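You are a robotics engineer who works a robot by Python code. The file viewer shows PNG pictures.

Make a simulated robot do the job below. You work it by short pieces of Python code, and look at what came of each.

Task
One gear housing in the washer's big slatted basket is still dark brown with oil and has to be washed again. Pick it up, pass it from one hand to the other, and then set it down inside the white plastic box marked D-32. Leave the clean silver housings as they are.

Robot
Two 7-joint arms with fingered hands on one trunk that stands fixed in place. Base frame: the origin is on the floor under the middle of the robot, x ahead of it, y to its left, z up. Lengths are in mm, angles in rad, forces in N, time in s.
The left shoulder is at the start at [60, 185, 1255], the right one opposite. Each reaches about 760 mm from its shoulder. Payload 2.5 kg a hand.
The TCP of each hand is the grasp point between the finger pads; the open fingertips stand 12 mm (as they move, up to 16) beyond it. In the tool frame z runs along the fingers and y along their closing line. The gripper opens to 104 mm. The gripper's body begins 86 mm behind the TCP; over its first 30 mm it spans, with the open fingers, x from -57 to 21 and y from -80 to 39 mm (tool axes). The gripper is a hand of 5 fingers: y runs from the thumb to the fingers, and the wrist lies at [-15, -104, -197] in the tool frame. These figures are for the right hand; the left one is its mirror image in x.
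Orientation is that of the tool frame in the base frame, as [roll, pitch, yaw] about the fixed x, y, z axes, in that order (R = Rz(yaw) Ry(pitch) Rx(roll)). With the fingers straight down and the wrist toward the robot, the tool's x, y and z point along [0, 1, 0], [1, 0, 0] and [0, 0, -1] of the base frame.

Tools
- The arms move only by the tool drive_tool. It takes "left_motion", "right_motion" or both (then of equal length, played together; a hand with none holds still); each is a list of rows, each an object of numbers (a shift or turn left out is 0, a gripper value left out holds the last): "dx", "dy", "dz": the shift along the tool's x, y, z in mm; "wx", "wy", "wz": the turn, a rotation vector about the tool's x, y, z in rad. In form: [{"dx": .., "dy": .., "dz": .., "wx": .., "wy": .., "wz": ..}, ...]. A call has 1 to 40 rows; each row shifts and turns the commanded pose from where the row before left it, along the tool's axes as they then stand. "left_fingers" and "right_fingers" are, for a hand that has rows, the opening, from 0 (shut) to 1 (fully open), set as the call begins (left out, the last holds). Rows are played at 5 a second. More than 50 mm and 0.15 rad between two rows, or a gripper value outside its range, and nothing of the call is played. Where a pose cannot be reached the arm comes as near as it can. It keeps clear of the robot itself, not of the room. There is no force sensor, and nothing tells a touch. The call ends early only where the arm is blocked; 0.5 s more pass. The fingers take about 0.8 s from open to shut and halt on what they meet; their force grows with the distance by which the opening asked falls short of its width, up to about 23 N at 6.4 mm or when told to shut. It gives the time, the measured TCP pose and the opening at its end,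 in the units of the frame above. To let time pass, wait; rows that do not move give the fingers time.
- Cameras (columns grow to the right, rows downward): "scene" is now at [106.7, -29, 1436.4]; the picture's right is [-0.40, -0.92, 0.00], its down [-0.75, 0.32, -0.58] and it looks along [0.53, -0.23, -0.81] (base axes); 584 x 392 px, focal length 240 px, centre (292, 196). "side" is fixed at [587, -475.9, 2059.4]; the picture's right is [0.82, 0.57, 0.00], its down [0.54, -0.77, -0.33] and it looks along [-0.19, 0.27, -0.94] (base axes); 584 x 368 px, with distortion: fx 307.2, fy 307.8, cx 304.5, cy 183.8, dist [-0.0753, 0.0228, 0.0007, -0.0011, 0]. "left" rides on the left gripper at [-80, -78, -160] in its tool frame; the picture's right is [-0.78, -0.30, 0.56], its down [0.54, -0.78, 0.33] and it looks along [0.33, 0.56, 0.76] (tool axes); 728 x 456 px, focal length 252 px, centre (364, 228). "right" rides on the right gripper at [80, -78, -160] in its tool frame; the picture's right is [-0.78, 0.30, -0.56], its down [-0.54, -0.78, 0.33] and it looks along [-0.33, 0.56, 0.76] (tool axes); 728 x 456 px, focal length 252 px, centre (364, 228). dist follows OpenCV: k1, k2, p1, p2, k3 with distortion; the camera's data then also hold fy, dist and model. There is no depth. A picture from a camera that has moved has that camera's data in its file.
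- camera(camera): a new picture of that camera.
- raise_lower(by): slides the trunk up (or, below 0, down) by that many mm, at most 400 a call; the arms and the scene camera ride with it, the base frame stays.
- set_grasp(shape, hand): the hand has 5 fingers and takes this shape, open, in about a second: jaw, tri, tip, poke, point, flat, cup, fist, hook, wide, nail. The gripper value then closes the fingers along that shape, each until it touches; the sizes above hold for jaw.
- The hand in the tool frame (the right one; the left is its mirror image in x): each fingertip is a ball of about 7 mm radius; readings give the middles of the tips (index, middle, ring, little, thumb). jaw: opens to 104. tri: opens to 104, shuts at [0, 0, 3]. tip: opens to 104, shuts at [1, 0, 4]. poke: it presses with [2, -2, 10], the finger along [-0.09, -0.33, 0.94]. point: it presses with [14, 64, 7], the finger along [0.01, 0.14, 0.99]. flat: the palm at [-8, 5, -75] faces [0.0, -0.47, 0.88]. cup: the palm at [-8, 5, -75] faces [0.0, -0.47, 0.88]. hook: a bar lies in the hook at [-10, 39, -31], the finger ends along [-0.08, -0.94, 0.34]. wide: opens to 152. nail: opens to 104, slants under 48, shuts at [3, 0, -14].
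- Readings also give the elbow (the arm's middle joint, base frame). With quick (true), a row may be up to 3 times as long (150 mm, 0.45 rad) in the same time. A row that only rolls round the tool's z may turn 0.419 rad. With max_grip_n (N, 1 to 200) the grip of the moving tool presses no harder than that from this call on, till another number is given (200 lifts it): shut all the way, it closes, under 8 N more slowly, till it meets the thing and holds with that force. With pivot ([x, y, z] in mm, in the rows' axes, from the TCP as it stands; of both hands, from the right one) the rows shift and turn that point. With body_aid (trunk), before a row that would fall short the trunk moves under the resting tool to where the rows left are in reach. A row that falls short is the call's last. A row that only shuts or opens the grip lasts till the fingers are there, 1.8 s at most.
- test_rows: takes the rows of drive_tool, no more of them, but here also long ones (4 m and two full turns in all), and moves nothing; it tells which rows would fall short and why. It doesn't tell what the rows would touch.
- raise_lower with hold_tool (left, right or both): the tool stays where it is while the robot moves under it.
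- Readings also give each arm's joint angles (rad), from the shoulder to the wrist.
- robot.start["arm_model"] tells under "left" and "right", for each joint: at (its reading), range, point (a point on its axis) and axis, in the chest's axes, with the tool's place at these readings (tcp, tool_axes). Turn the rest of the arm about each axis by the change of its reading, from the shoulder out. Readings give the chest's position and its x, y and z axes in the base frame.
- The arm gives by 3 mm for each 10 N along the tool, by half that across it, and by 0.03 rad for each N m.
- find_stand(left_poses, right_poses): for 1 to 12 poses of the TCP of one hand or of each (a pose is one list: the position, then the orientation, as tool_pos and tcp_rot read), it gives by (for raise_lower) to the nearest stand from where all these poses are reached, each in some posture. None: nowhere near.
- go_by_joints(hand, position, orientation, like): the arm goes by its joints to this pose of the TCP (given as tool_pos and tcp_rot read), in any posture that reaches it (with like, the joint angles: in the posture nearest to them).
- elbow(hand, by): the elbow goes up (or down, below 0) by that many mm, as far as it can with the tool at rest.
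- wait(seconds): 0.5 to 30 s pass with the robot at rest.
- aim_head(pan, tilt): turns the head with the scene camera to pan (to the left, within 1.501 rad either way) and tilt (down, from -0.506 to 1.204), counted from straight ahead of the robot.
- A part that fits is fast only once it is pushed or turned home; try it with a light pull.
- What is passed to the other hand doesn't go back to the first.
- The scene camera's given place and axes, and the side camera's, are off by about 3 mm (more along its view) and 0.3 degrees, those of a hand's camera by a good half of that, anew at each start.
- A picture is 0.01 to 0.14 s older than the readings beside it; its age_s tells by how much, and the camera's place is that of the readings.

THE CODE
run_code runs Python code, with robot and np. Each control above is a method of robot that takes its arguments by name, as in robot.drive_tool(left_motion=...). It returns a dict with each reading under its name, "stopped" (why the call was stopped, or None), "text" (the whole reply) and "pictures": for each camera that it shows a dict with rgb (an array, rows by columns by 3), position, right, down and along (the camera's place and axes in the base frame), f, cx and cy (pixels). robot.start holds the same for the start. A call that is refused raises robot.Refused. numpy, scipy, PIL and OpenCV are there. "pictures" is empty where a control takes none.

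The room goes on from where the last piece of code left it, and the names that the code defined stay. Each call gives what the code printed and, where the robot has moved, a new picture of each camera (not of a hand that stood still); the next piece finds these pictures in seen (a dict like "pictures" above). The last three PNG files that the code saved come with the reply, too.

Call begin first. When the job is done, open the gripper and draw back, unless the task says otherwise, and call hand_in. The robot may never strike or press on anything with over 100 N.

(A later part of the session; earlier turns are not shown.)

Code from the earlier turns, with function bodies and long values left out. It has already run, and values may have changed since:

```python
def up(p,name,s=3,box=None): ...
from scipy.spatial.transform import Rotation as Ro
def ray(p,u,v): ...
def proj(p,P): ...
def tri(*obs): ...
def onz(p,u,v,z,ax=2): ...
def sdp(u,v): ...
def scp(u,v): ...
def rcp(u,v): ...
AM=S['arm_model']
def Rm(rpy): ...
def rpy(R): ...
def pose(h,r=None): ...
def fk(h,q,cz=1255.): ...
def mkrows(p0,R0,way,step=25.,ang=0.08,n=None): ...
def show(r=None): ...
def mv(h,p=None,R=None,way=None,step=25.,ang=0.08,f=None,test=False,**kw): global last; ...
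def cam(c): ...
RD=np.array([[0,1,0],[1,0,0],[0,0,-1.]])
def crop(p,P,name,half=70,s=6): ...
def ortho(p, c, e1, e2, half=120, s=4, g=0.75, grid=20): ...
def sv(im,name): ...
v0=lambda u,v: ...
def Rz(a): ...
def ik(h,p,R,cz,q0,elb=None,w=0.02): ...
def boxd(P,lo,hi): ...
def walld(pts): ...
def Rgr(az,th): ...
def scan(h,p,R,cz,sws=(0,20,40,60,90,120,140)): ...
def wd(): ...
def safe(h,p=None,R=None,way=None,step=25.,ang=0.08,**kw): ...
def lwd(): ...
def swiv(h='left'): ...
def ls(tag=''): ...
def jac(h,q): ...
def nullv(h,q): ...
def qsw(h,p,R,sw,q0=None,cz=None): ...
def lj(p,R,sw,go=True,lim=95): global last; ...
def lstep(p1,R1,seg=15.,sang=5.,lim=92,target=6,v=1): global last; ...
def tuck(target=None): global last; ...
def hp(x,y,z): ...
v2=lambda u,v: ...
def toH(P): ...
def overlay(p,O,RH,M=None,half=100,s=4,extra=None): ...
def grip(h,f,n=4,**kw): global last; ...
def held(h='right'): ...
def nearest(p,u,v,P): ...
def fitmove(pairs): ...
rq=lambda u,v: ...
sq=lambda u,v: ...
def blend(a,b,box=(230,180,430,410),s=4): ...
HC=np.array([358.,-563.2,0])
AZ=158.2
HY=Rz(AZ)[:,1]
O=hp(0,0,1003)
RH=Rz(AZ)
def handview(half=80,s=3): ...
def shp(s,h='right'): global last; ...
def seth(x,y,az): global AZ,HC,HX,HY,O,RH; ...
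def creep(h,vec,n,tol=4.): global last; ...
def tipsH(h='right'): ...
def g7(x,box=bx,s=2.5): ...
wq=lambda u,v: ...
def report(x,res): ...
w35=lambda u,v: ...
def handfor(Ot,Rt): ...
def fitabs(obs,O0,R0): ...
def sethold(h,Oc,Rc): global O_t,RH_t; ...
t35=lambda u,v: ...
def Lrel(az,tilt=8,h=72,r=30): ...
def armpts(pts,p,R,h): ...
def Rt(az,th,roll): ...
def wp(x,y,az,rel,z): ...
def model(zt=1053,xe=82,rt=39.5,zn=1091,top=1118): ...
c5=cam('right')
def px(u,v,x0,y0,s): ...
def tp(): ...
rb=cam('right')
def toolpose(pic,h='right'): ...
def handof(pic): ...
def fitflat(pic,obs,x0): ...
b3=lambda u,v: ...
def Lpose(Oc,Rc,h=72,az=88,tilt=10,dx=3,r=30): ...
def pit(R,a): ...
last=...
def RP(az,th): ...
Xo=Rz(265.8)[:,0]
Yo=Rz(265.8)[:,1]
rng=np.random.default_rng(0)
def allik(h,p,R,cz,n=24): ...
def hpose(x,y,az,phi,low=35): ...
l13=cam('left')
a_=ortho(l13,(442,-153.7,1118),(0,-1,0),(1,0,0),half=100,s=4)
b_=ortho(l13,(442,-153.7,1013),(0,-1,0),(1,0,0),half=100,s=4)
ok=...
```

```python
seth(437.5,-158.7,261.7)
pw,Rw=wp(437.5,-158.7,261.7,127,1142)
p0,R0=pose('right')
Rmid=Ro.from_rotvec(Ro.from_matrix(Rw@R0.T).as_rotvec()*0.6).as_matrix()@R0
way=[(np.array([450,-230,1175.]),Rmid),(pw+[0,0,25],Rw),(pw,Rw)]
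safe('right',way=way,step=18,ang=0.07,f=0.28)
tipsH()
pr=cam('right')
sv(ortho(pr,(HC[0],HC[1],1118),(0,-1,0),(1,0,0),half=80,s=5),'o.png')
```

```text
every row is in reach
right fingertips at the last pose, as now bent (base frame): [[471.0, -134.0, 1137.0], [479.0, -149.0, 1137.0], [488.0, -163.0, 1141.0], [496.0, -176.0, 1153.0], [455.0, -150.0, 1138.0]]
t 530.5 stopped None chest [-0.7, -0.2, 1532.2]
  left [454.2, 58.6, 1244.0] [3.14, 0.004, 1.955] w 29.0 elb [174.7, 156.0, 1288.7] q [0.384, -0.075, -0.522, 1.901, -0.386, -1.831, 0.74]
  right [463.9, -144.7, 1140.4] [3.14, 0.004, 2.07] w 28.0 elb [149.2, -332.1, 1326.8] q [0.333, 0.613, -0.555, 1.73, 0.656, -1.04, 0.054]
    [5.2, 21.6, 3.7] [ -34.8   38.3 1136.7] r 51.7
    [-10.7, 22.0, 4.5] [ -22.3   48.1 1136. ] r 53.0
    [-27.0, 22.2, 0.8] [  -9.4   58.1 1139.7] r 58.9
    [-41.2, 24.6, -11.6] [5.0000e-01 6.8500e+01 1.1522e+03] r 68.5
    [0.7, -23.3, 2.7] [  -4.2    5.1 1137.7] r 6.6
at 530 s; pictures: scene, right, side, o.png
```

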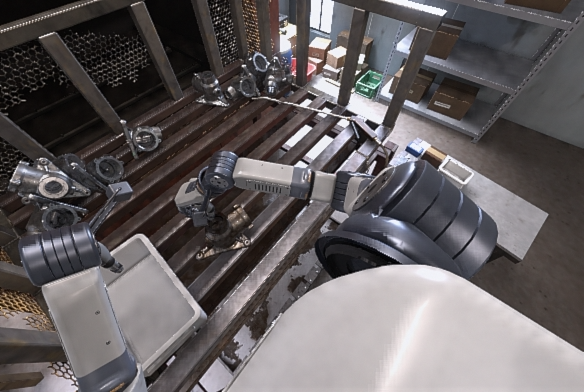

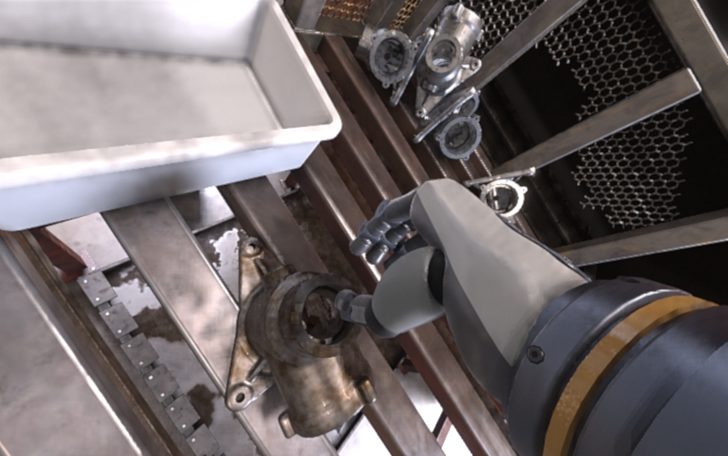

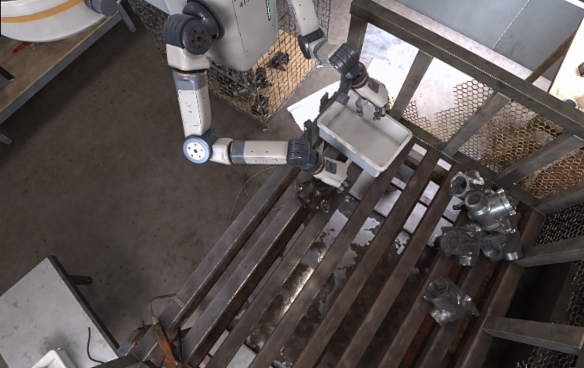

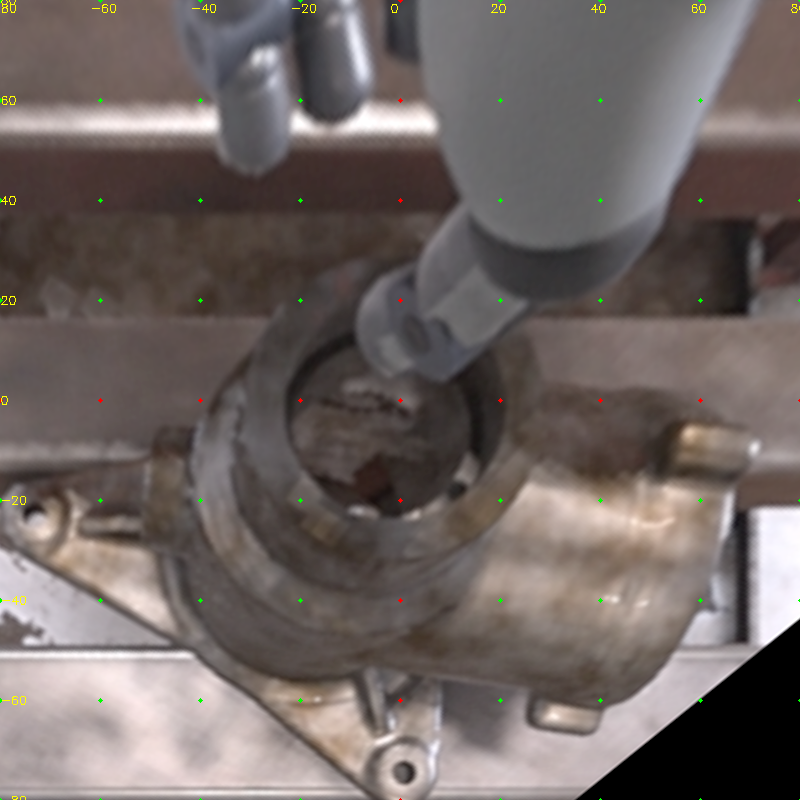

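```python
ok=creep('right',(-1.5,0.7,-66),6,tol=3.5)
if ok:
    grip('right',0,n=8)
    c0=cam('right')
    ok=creep('right',(0,0,48),5,tol=12)
    c1=cam('right');h1=cam('scene')
    sv(blend(c5,c1,box=(220,200,460,456),s=3),'b.png')
    up(h1,'h.png',8,(170,180,270,280))
```

```text
1 [ 464.8 -144.8 1130.3] [3.14, 0.004, 2.07] lag 0.9 [0.7, -23.3, 2.7] None
2 [ 462.6 -144.9 1119.2] [3.14, 0.004, 2.07] lag 0.8 [0.7, -23.3, 2.7] None
3 [ 463.8 -143.4 1107.2] [3.14, 0.003, 2.07] lag -0.2 [0.7, -23.3, 2.7] None
4 [ 461.8 -145.  1097.7] [3.139, 0.004, 2.07] lag 1.3 [0.7, -23.3, 2.7] None
5 [ 463.3 -143.6 1086.4] [3.139, 0.004, 2.07] lag 1.0 [0.7, -23.3, 2.7] None
6 [ 462.9 -144.6 1074.4] [3.139, 0.003, 2.07] lag 0.0 [0.7, -23.3, 2.7] None
t 537.6 stopped None chest [-0.4, -0.7, 1532.2]
  left [454.4, 58.2, 1243.9] [3.14, 0.002, 1.955] w 29.0 elb [174.7, 156.0, 1288.7] q [0.384, -0.075, -0.522, 1.901, -0.386, -1.831, 0.74]
  right [463.6, -145.4, 1074.4] [3.136, 0.005, 2.073] w 6.2 elb [143.8, -315.4, 1312.2] q [0.286, 0.546, -0.6, 1.522, 0.627, -0.829, -0.035]
  tips [[6.9, 11.9, 4.5], [-11.1, 11.2, 4.5], [-28.1, 3.7, -1.5], [-43.0, 6.2, -12.3], [0.1, -5.7, 2.0]]
1 [ 462.7 -144.3 1080. ] [3.136, 0.003, 2.071] lag 4.0 [0.3, -6.8, 1.9] None
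2 [ 463.6 -144.7 1094.1] [3.137, 0.005, 2.073] lag -0.5 [0.3, -6.8, 1.9] None
3 [ 463.5 -143.6 1103.2] [-3.139, 0.007, 2.072] lag 0.0 [0.3, -6.8, 1.9] None
4 [ 462.2 -144.1 1111.2] [-3.139, 0.007, 2.072] lag 1.6 [0.3, -6.8, 1.9] None
5 [ 463.  -144.7 1122.2] [-3.141, 0.007, 2.072] lag 0.2 [0.3, -6.8, 1.9] None
at 542 s; pictures: scene, right, side, b.png, h.png
```

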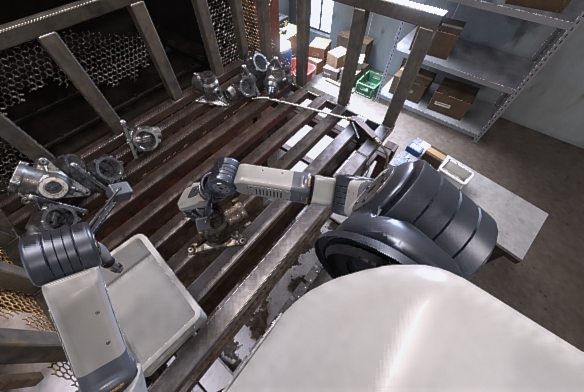

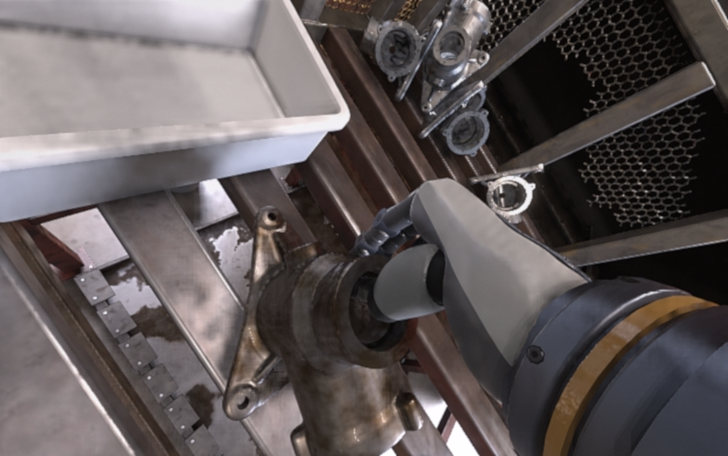

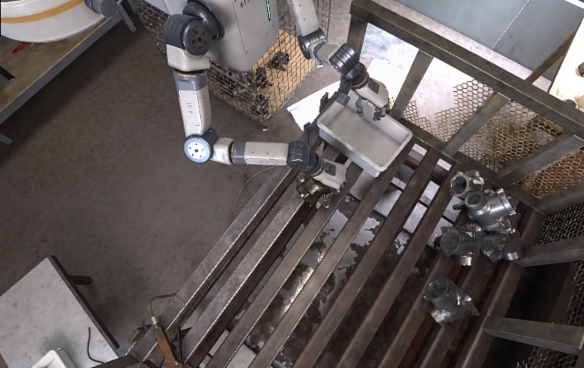

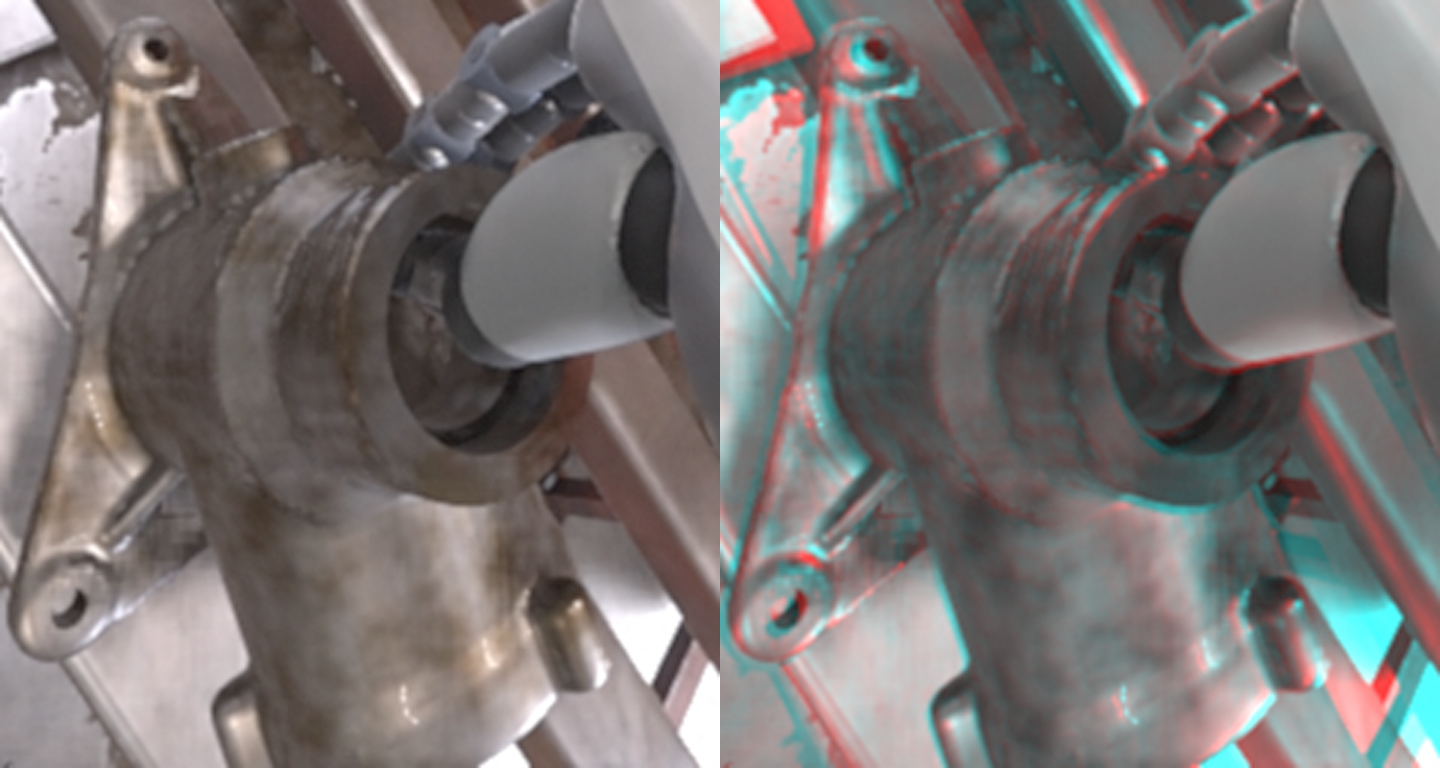

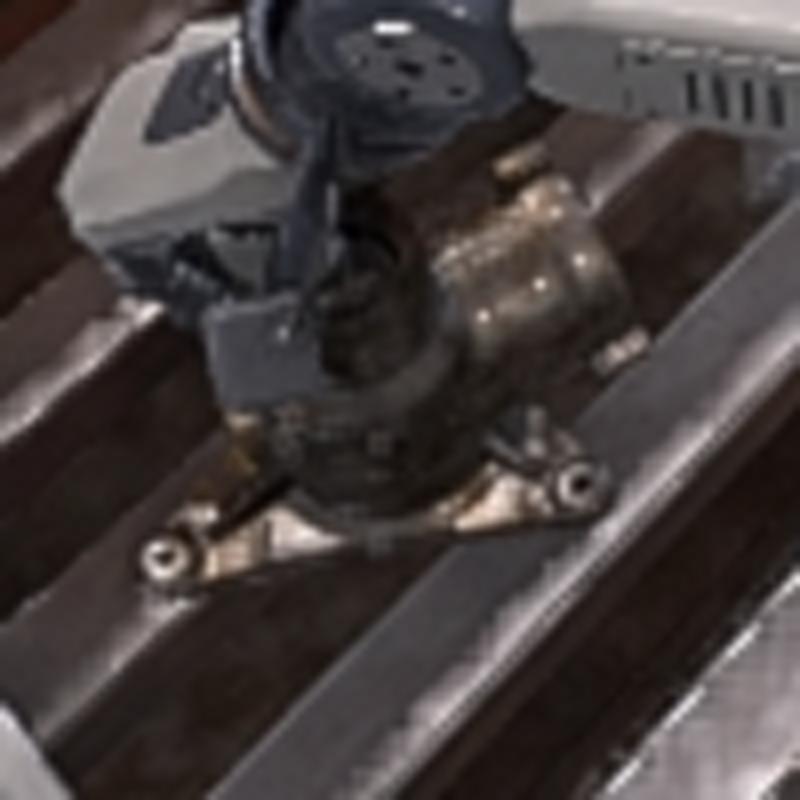

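```python
pe,Re=handfor((436.5,-152,1040),Rz(217))
p0,R0=pose('right')
mv('right',way=[(pe+[0,0,4],Rz(217-257)@R0),(pe-[0,0,15],Re)],step=7,ang=0.05)
c6=cam('right')
ok=creep('right',(0,0,-32),8,tol=3.2)
c7=cam('right');h7=cam('scene')
sv(blend(c6,c7,box=(220,200,460,456),s=3),'b.png')
a_=ortho(h7,(437,-152,1010),(0,-1,0),(1,0,0),half=140,s=2.5)
b_=ortho(c7,(437,-152,1010),(0,-1,0),(1,0,0),half=140,s=2.5)
sv(np.hstack([a_,b_]),'o.png')
```

```text
t 546.2 stopped None chest [1.2, 0.4, 1533.5]
  left [456.2, 58.1, 1243.4] [3.14, 0.002, 1.955] w 29.0 elb [174.7, 156.0, 1288.7] q [0.384, -0.075, -0.522, 1.901, -0.386, -1.831, 0.74]
  right [470.0, -162.3, 1102.5] [-3.097, 0.108, 1.369] w 6.2 elb [143.6, -258.9, 1286.0] q [0.269, 0.312, -0.524, 1.639, -0.07, -1.325, 0.716]
1 [ 468.5 -161.8 1100. ] [-3.098, 0.105, 1.371] lag 1.5 [0.0, -9.2, 1.7] None
2 [ 468.5 -161.6 1096.7] [-3.097, 0.107, 1.37] lag 2.2 [0.0, -9.2, 1.7] None
3 [ 468.6 -161.1 1091.6] [-3.1, 0.105, 1.37] lag 1.1 [0.0, -9.2, 1.7] None
4 [ 468.3 -161.  1088.1] [-3.098, 0.108, 1.369] lag 1.6 [0.0, -9.2, 1.7] None
5 [ 469.4 -161.9 1082.7] [-3.099, 0.108, 1.369] lag 0.2 [0.0, -9.2, 1.7] None
6 [ 468.2 -161.5 1079.7] [-3.101, 0.106, 1.371] lag 1.2 [0.0, -9.2, 1.7] None
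7 [ 468.6 -162.2 1075.6] [-3.098, 0.107, 1.368] lag 1.1 [0.0, -9.2, 1.7] None
8 [ 468.9 -161.3 1075.1] [-3.098, 0.107, 1.368] lag 4.6 [-0.3, -8.0, 1.9] None
at 552 s; pictures: scene, right, side, b.png, o.png
```

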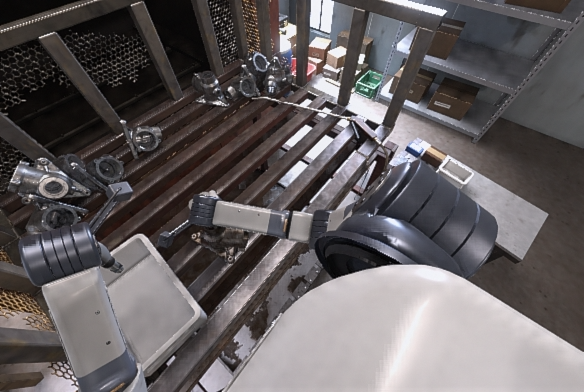

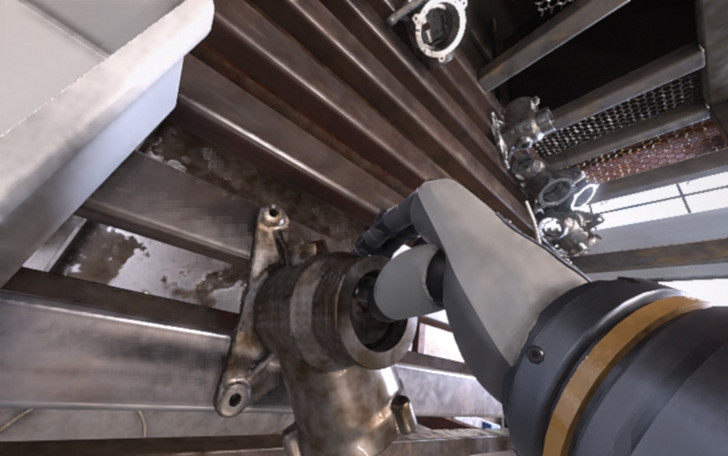

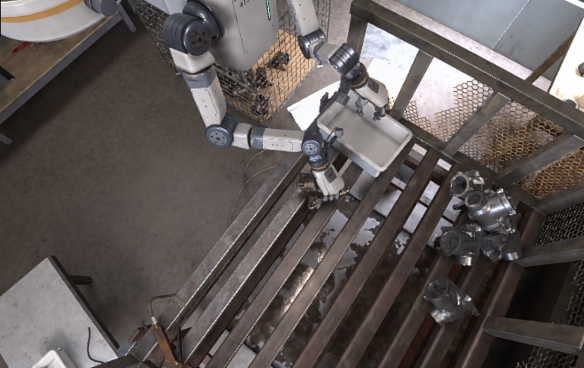

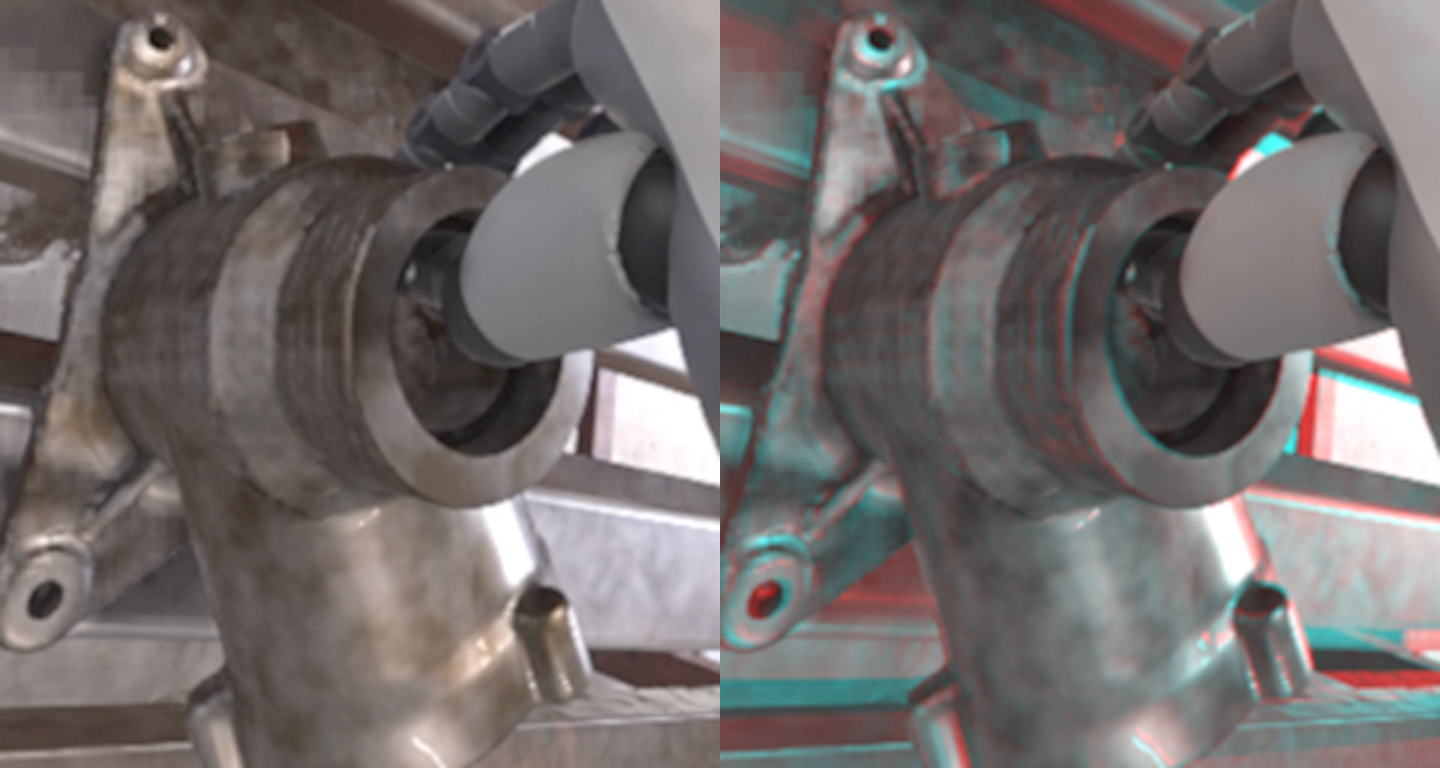

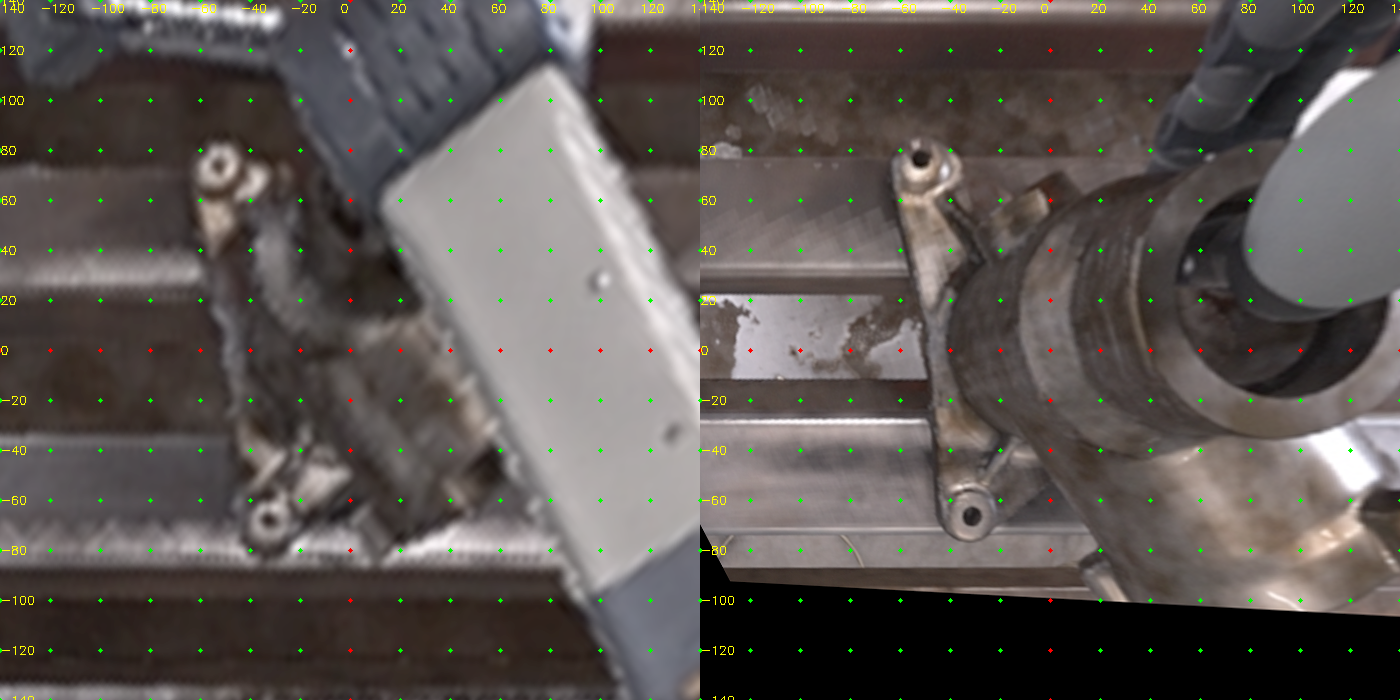

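```python
seth(439,-150,214)
grip('right',0.26,n=4)
ok=creep('right',(0,0,72),5,tol=5)
c9=cam('right')
a_=ortho(c9,(439,-150,1118),(0,-1,0),(1,0,0),half=100,s=4)
b_=ortho(c9,(439,-150,1013),(0,-1,0),(1,0,0),half=100,s=4)
sv(np.hstack([a_,b_]),'o.png')
```

```text
t 554.4 stopped None chest [-0.7, 0.0, 1533.1]
  left [454.6, 58.4, 1242.1] [3.14, 0.004, 1.955] w 29.0 elb [177.0, 154.7, 1291.5] q [0.384, -0.075, -0.522, 1.901, -0.386, -1.831, 0.74]
  right [467.3, -162.2, 1072.4] [-3.098, 0.107, 1.368] w 24.5 elb [144.5, -253.3, 1285.2] q [0.257, 0.293, -0.532, 1.524, -0.098, -1.211, 0.738]
  tips [[5.3, 21.0, 5.2], [-10.8, 21.2, 4.2], [-27.7, 21.0, 0.2], [-42.8, 24.2, -12.3], [-0.3, -22.1, 2.6]]
1 [ 469.7 -162.2 1086.2] [-3.098, 0.107, 1.368] lag 0.6 [-0.3, -22.1, 2.6] None
2 [ 468.5 -162.5 1100.1] [-3.099, 0.105, 1.369] lag 1.1 [-0.3, -22.1, 2.6] None
3 [ 469.  -162.7 1115.5] [-3.099, 0.11, 1.371] lag 0.1 [-0.3, -22.1, 2.6] None
4 [ 468.  -161.9 1130.2] [-3.1, 0.107, 1.373] lag -0.2 [-0.3, -22.1, 2.6] None
5 [ 468.4 -162.9 1144.7] [-3.099, 0.108, 1.369] lag -0.3 [-0.3, -22.1, 2.6] None
at 558 s; pictures: scene, right, side, o.png
```

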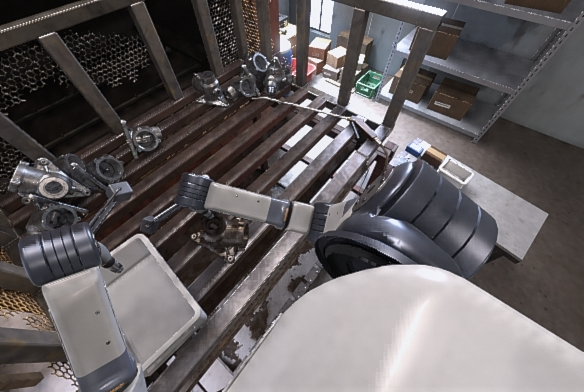

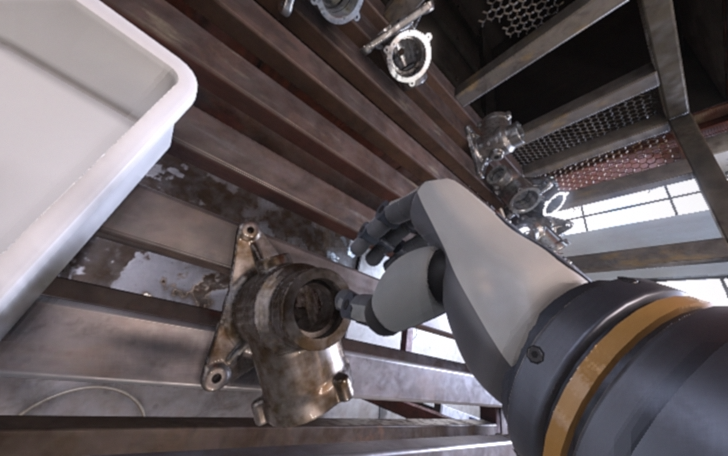

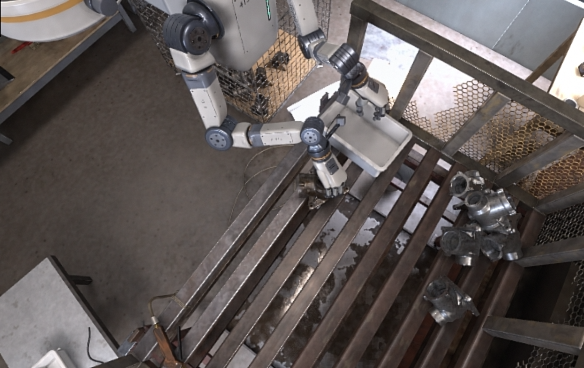

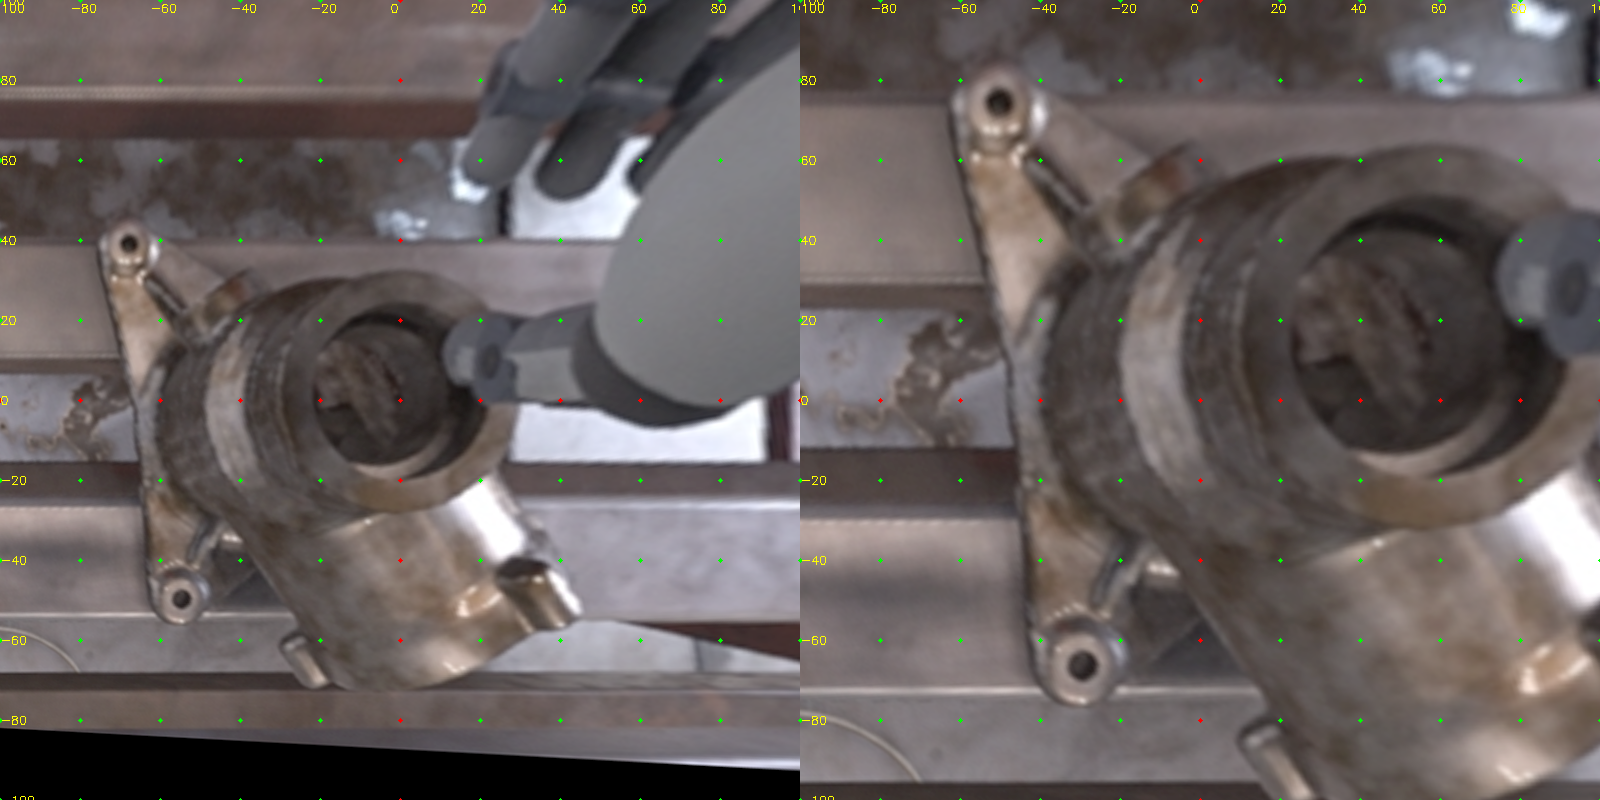

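```python
seth(440.3,-149.7,214)
RP1=RP(AZ,25)
p0,R0=pose('right')
def slerp(Ra,Rb,t): return Ro.from_rotvec(Ro.from_matrix(Rb@Ra.T).as_rotvec()*t).as_matrix()@Ra
way=[(p0+[-10,-20,35],R0),(np.array([400,-220,1190.]),slerp(R0,RP1,0.5)),(hp(120,0,1140),RP1),(hp(115,0,1093),RP1)]
rest=[(hp(47,0,1090),RP1),(hp(47,0,1190),RP1)]
rows=mkrows(p0,R0,way+rest,step=45,ang=0.14);print(len(rows))
print(robot.test_rows(right_motion=rows)['text'])
for X0 in (115,47):
    for cz in (1533,1480):
        o=allik('right',hp(X0,0,1092),RP1,cz,8);print(X0,cz,[(round(float(m),2),q.round(2).tolist(),pts[3].round().tolist(),pts[5].round().tolist()) for m,q,pts in o[:1]])
```

```text
20
every row is in reach
right fingertips at the last pose, as now bent (base frame): [[409.0, -164.0, 1207.0], [418.0, -177.0, 1207.0], [423.0, -193.0, 1209.0], [424.0, -211.0, 1216.0], [396.0, -179.0, 1168.0]]
115 1533 [(0.66, [-0.24, 0.36, 0.05, 0.91, -0.44, 1.35, 0.62], [20.0, -280.0, 1283.0], [169.0, -351.0, 1081.0])]
115 1480 [(0.82, [-0.33, 0.79, -0.5, 1.3, 0.32, 1.13, 0.27], [12.0, -370.0, 1288.0], [169.0, -351.0, 1081.0])]
47 1533 [(0.81, [-0.06, 0.43, -0.32, 0.86, -0.13, 1.2, 0.46], [63.0, -291.0, 1284.0], [225.0, -313.0, 1081.0])]
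47 1480 [(0.89, [0.11, 0.87, -1.1, 1.27, 0.76, 1.12, 0.03], [90.0, -379.0, 1294.0], [225.0, -313.0, 1081.0])]
at 558 s; pictures: scene, side
```

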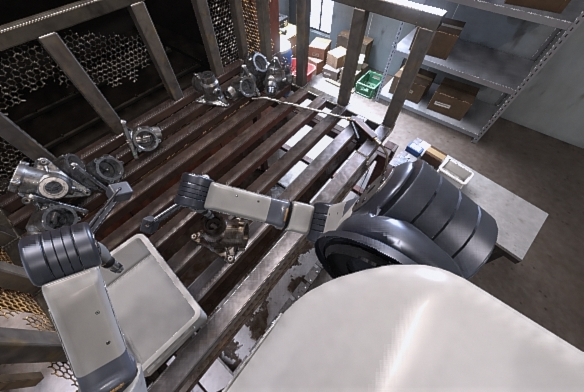

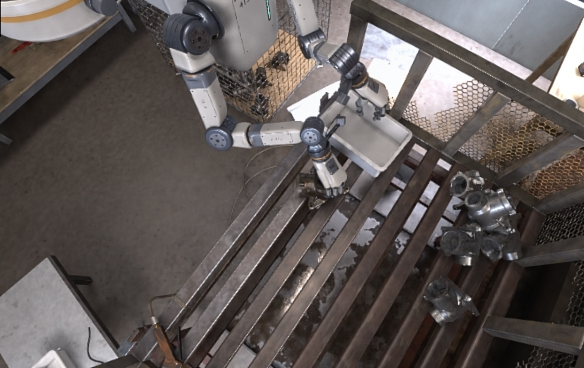

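```python
mv('right',way=way[:3],step=18,ang=0.06,f=0.35)
pr=cam('right');sv(overlay(pr,O,RH,half=110,s=4),'ov.png')
```

```text
t 564.0 stopped None chest [-0.7, 0.0, 1533.7]
  left [454.6, 58.4, 1242.2] [3.14, 0.004, 1.955] w 29.0 elb [177.0, 153.9, 1290.9] q [0.382, -0.075, -0.522, 1.899, -0.386, -1.829, 0.74]
  right [340.5, -215.9, 1138.1] [2.003, -0.001, 2.164] w 32.7 elb [-14.1, -324.2, 1311.2] q [-0.417, 0.555, -0.119, 1.262, -0.124, 1.138, 0.541]
origin 181 209 s 4
at 564 s; pictures: scene, right, side, ov.png
```

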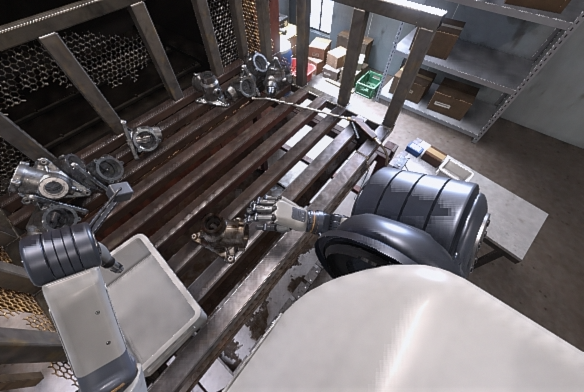

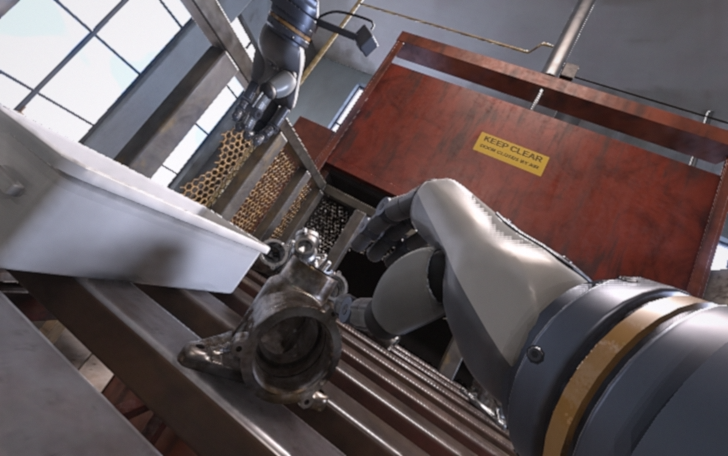

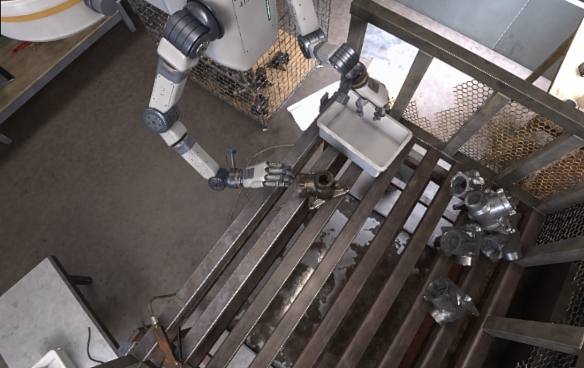

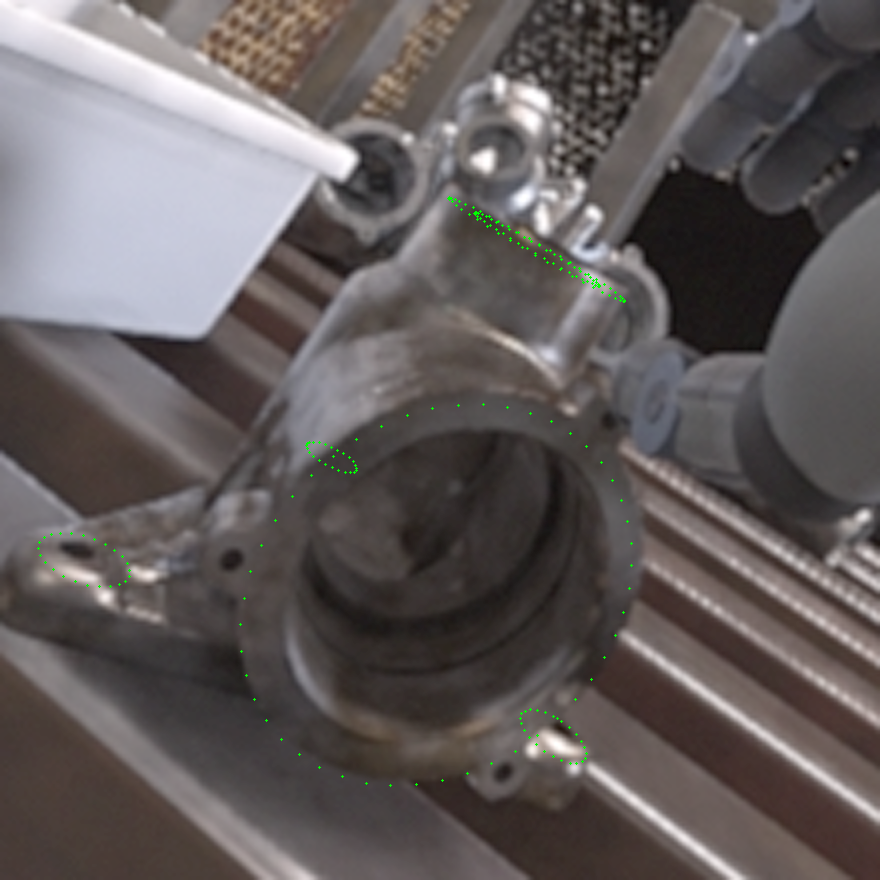

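```python
pa=pr
mv('right',hp(120,0,1095),RP1,step=15)
pb=cam('right')
rows_=[]
for pic in (pa,pb):
    rows_.append(np.hstack([ortho(pic,hp(X,0,1053),HY,(0,0,1),half=55,s=4.5,g=0.5,grid=10) for X in (82,60,40)]))
sv(np.vstack(rows_),'o.png')
print(toH(pa['position']),toH(pb['position']))
```

```text
t 564.9 stopped None chest [-0.5, 0.0, 1533.7]
  left [454.7, 58.4, 1242.1] [3.14, 0.004, 1.955] w 29.0 elb [177.0, 153.9, 1290.9] q [0.382, -0.075, -0.522, 1.899, -0.386, -1.829, 0.74]
  right [342.2, -215.5, 1095.8] [2.01, -0.003, 2.164] w 32.7 elb [18.3, -306.3, 1294.3] q [-0.26, 0.483, -0.185, 0.948, -0.162, 1.299, 0.504]
[ 297.1  -82.4 1135.1] [ 298.2  -81.5 1094. ]
at 565 s; pictures: scene, right, side, o.png
```

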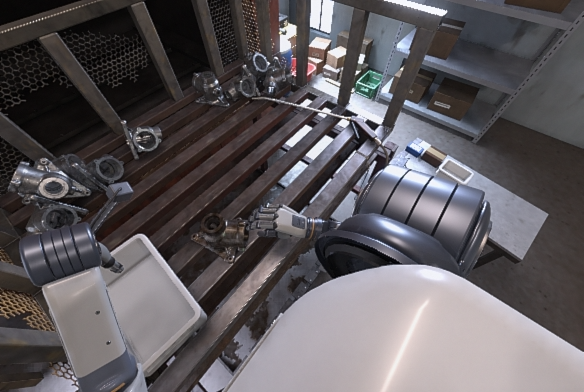

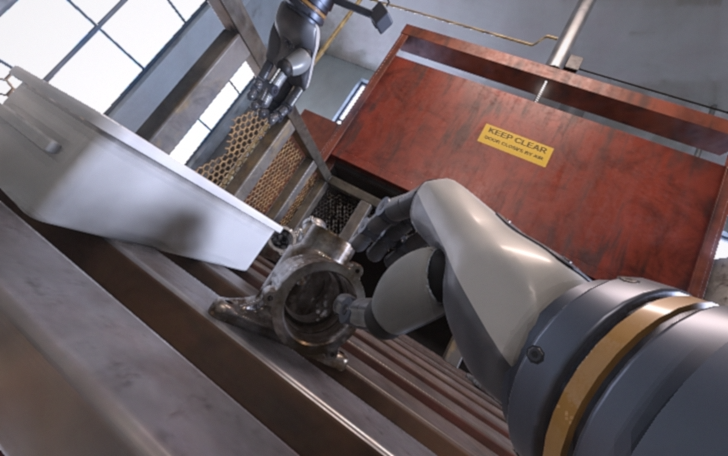

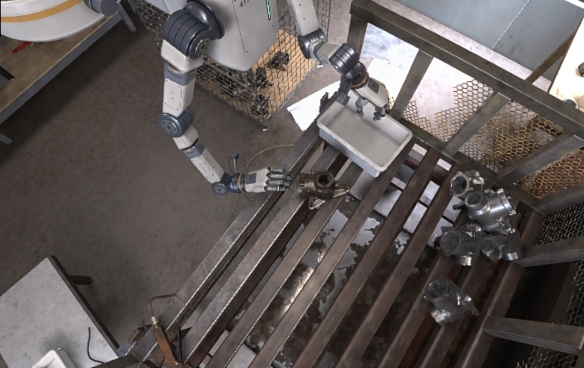

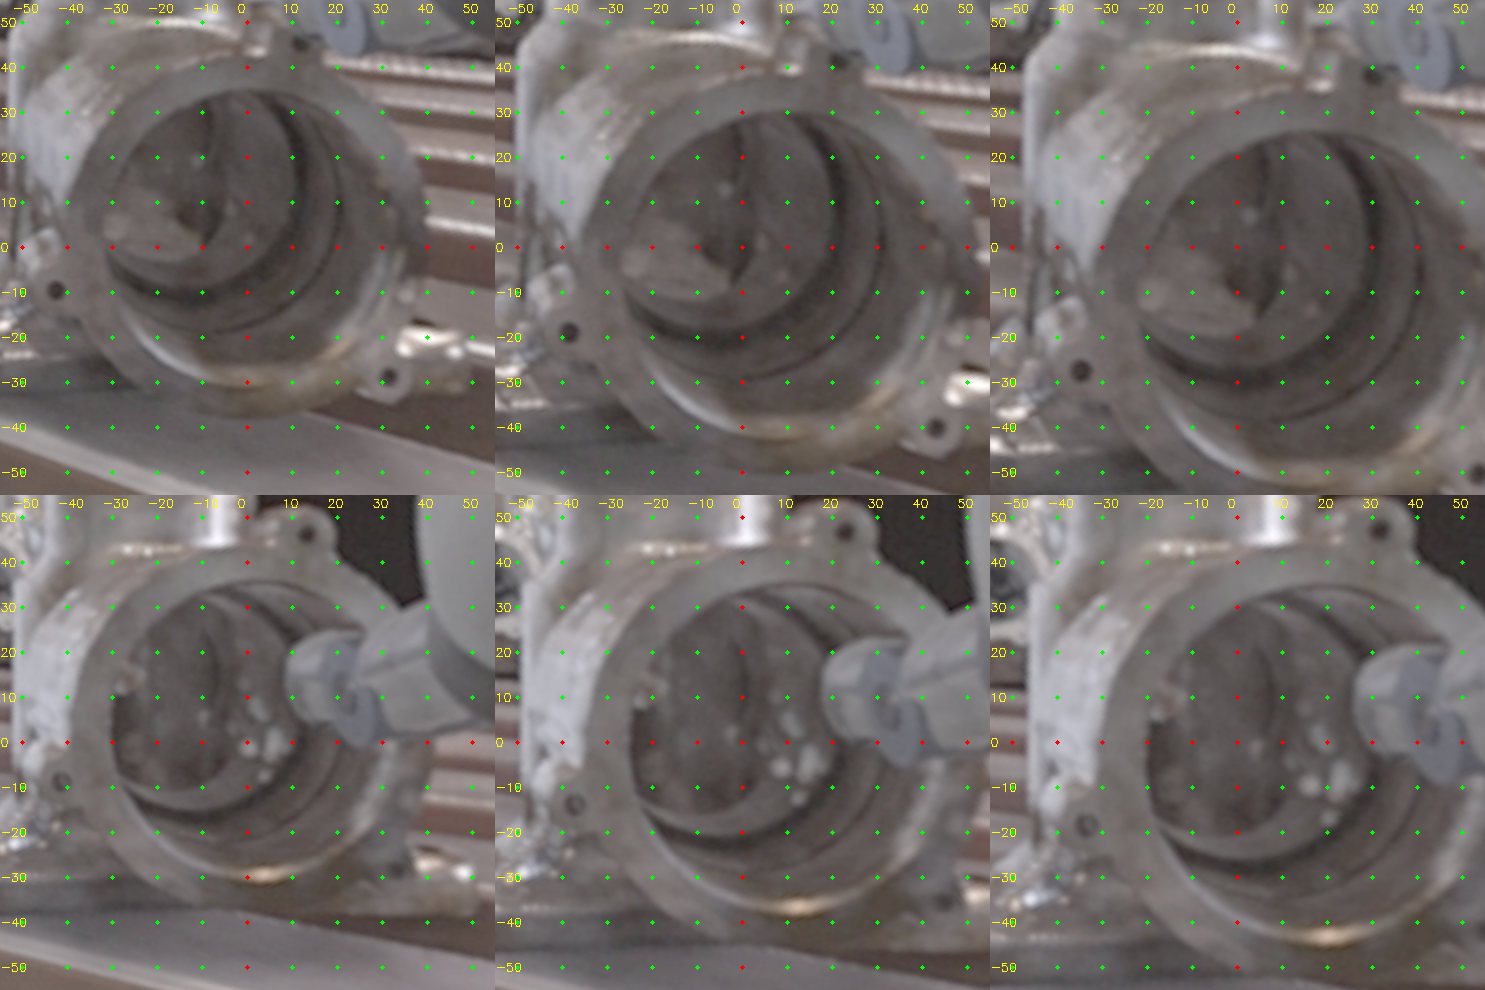

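```python
def goto(h,p,R,n=2):
    global last
    p0,R0=pose(h);last=robot.drive_tool(**{h+'_motion':mkrows(p0,R0,[(p,R)],n=n)})
    return pose(h)[0]-p
for X0 in (100,86,73,62):
    e=goto('right',hp(X0,1,1096.5),RP1);tp()
    if np.linalg.norm(e)>4 or last['stopped']: print('lag',e);break
tipsH()
pr=cam('right');up(pr,'r.png',3,(190,170,480,420))
s=cam('side');u,v=proj(s,hp(60,0,1090))[0];up(s,'s.png',8,(int(u)-55,int(v)-40,int(u)+55,int(v)+40))
s=cam('scene');u,v=proj(s,hp(60,0,1090))[0];up(s,'h.png',8,(int(u)-55,int(v)-40,int(u)+55,int(v)+40))
```

```text
565.7 [ 101.1    3.1 1096.2] 32.7 [25.0, 26.4, 25.4, 27.8, -26.3]
566.5 [  86.6   -1.7 1097.3] 32.7 [25.0, 26.4, 25.4, 27.8, -26.3]
567.3 [  71.9    1.2 1096.8] 32.7 [25.0, 26.4, 25.4, 27.8, -26.3]
568.1 [  64.1    2.4 1095.7] 32.7 [25.0, 26.4, 25.4, 27.8, -26.3]
    [5.8, 25.0, 3.8] [  50.    -3.4 1116.7] r 50.1
    [-10.8, 26.4, 4.8] [  48.5   13.2 1117.5] r 50.3
    [-28.1, 25.4, -0.7] [  53.9   30.5 1119. ] r 61.9
    [-43.1, 27.8, -11.9] [  63.1   45.5 1125.9] r 77.8
    [-0.6, -26.3, 2.5] [  73.     2.9 1070.8] r 73.1
at 568 s; pictures: scene, right, side, r.png, s.png, h.png
```

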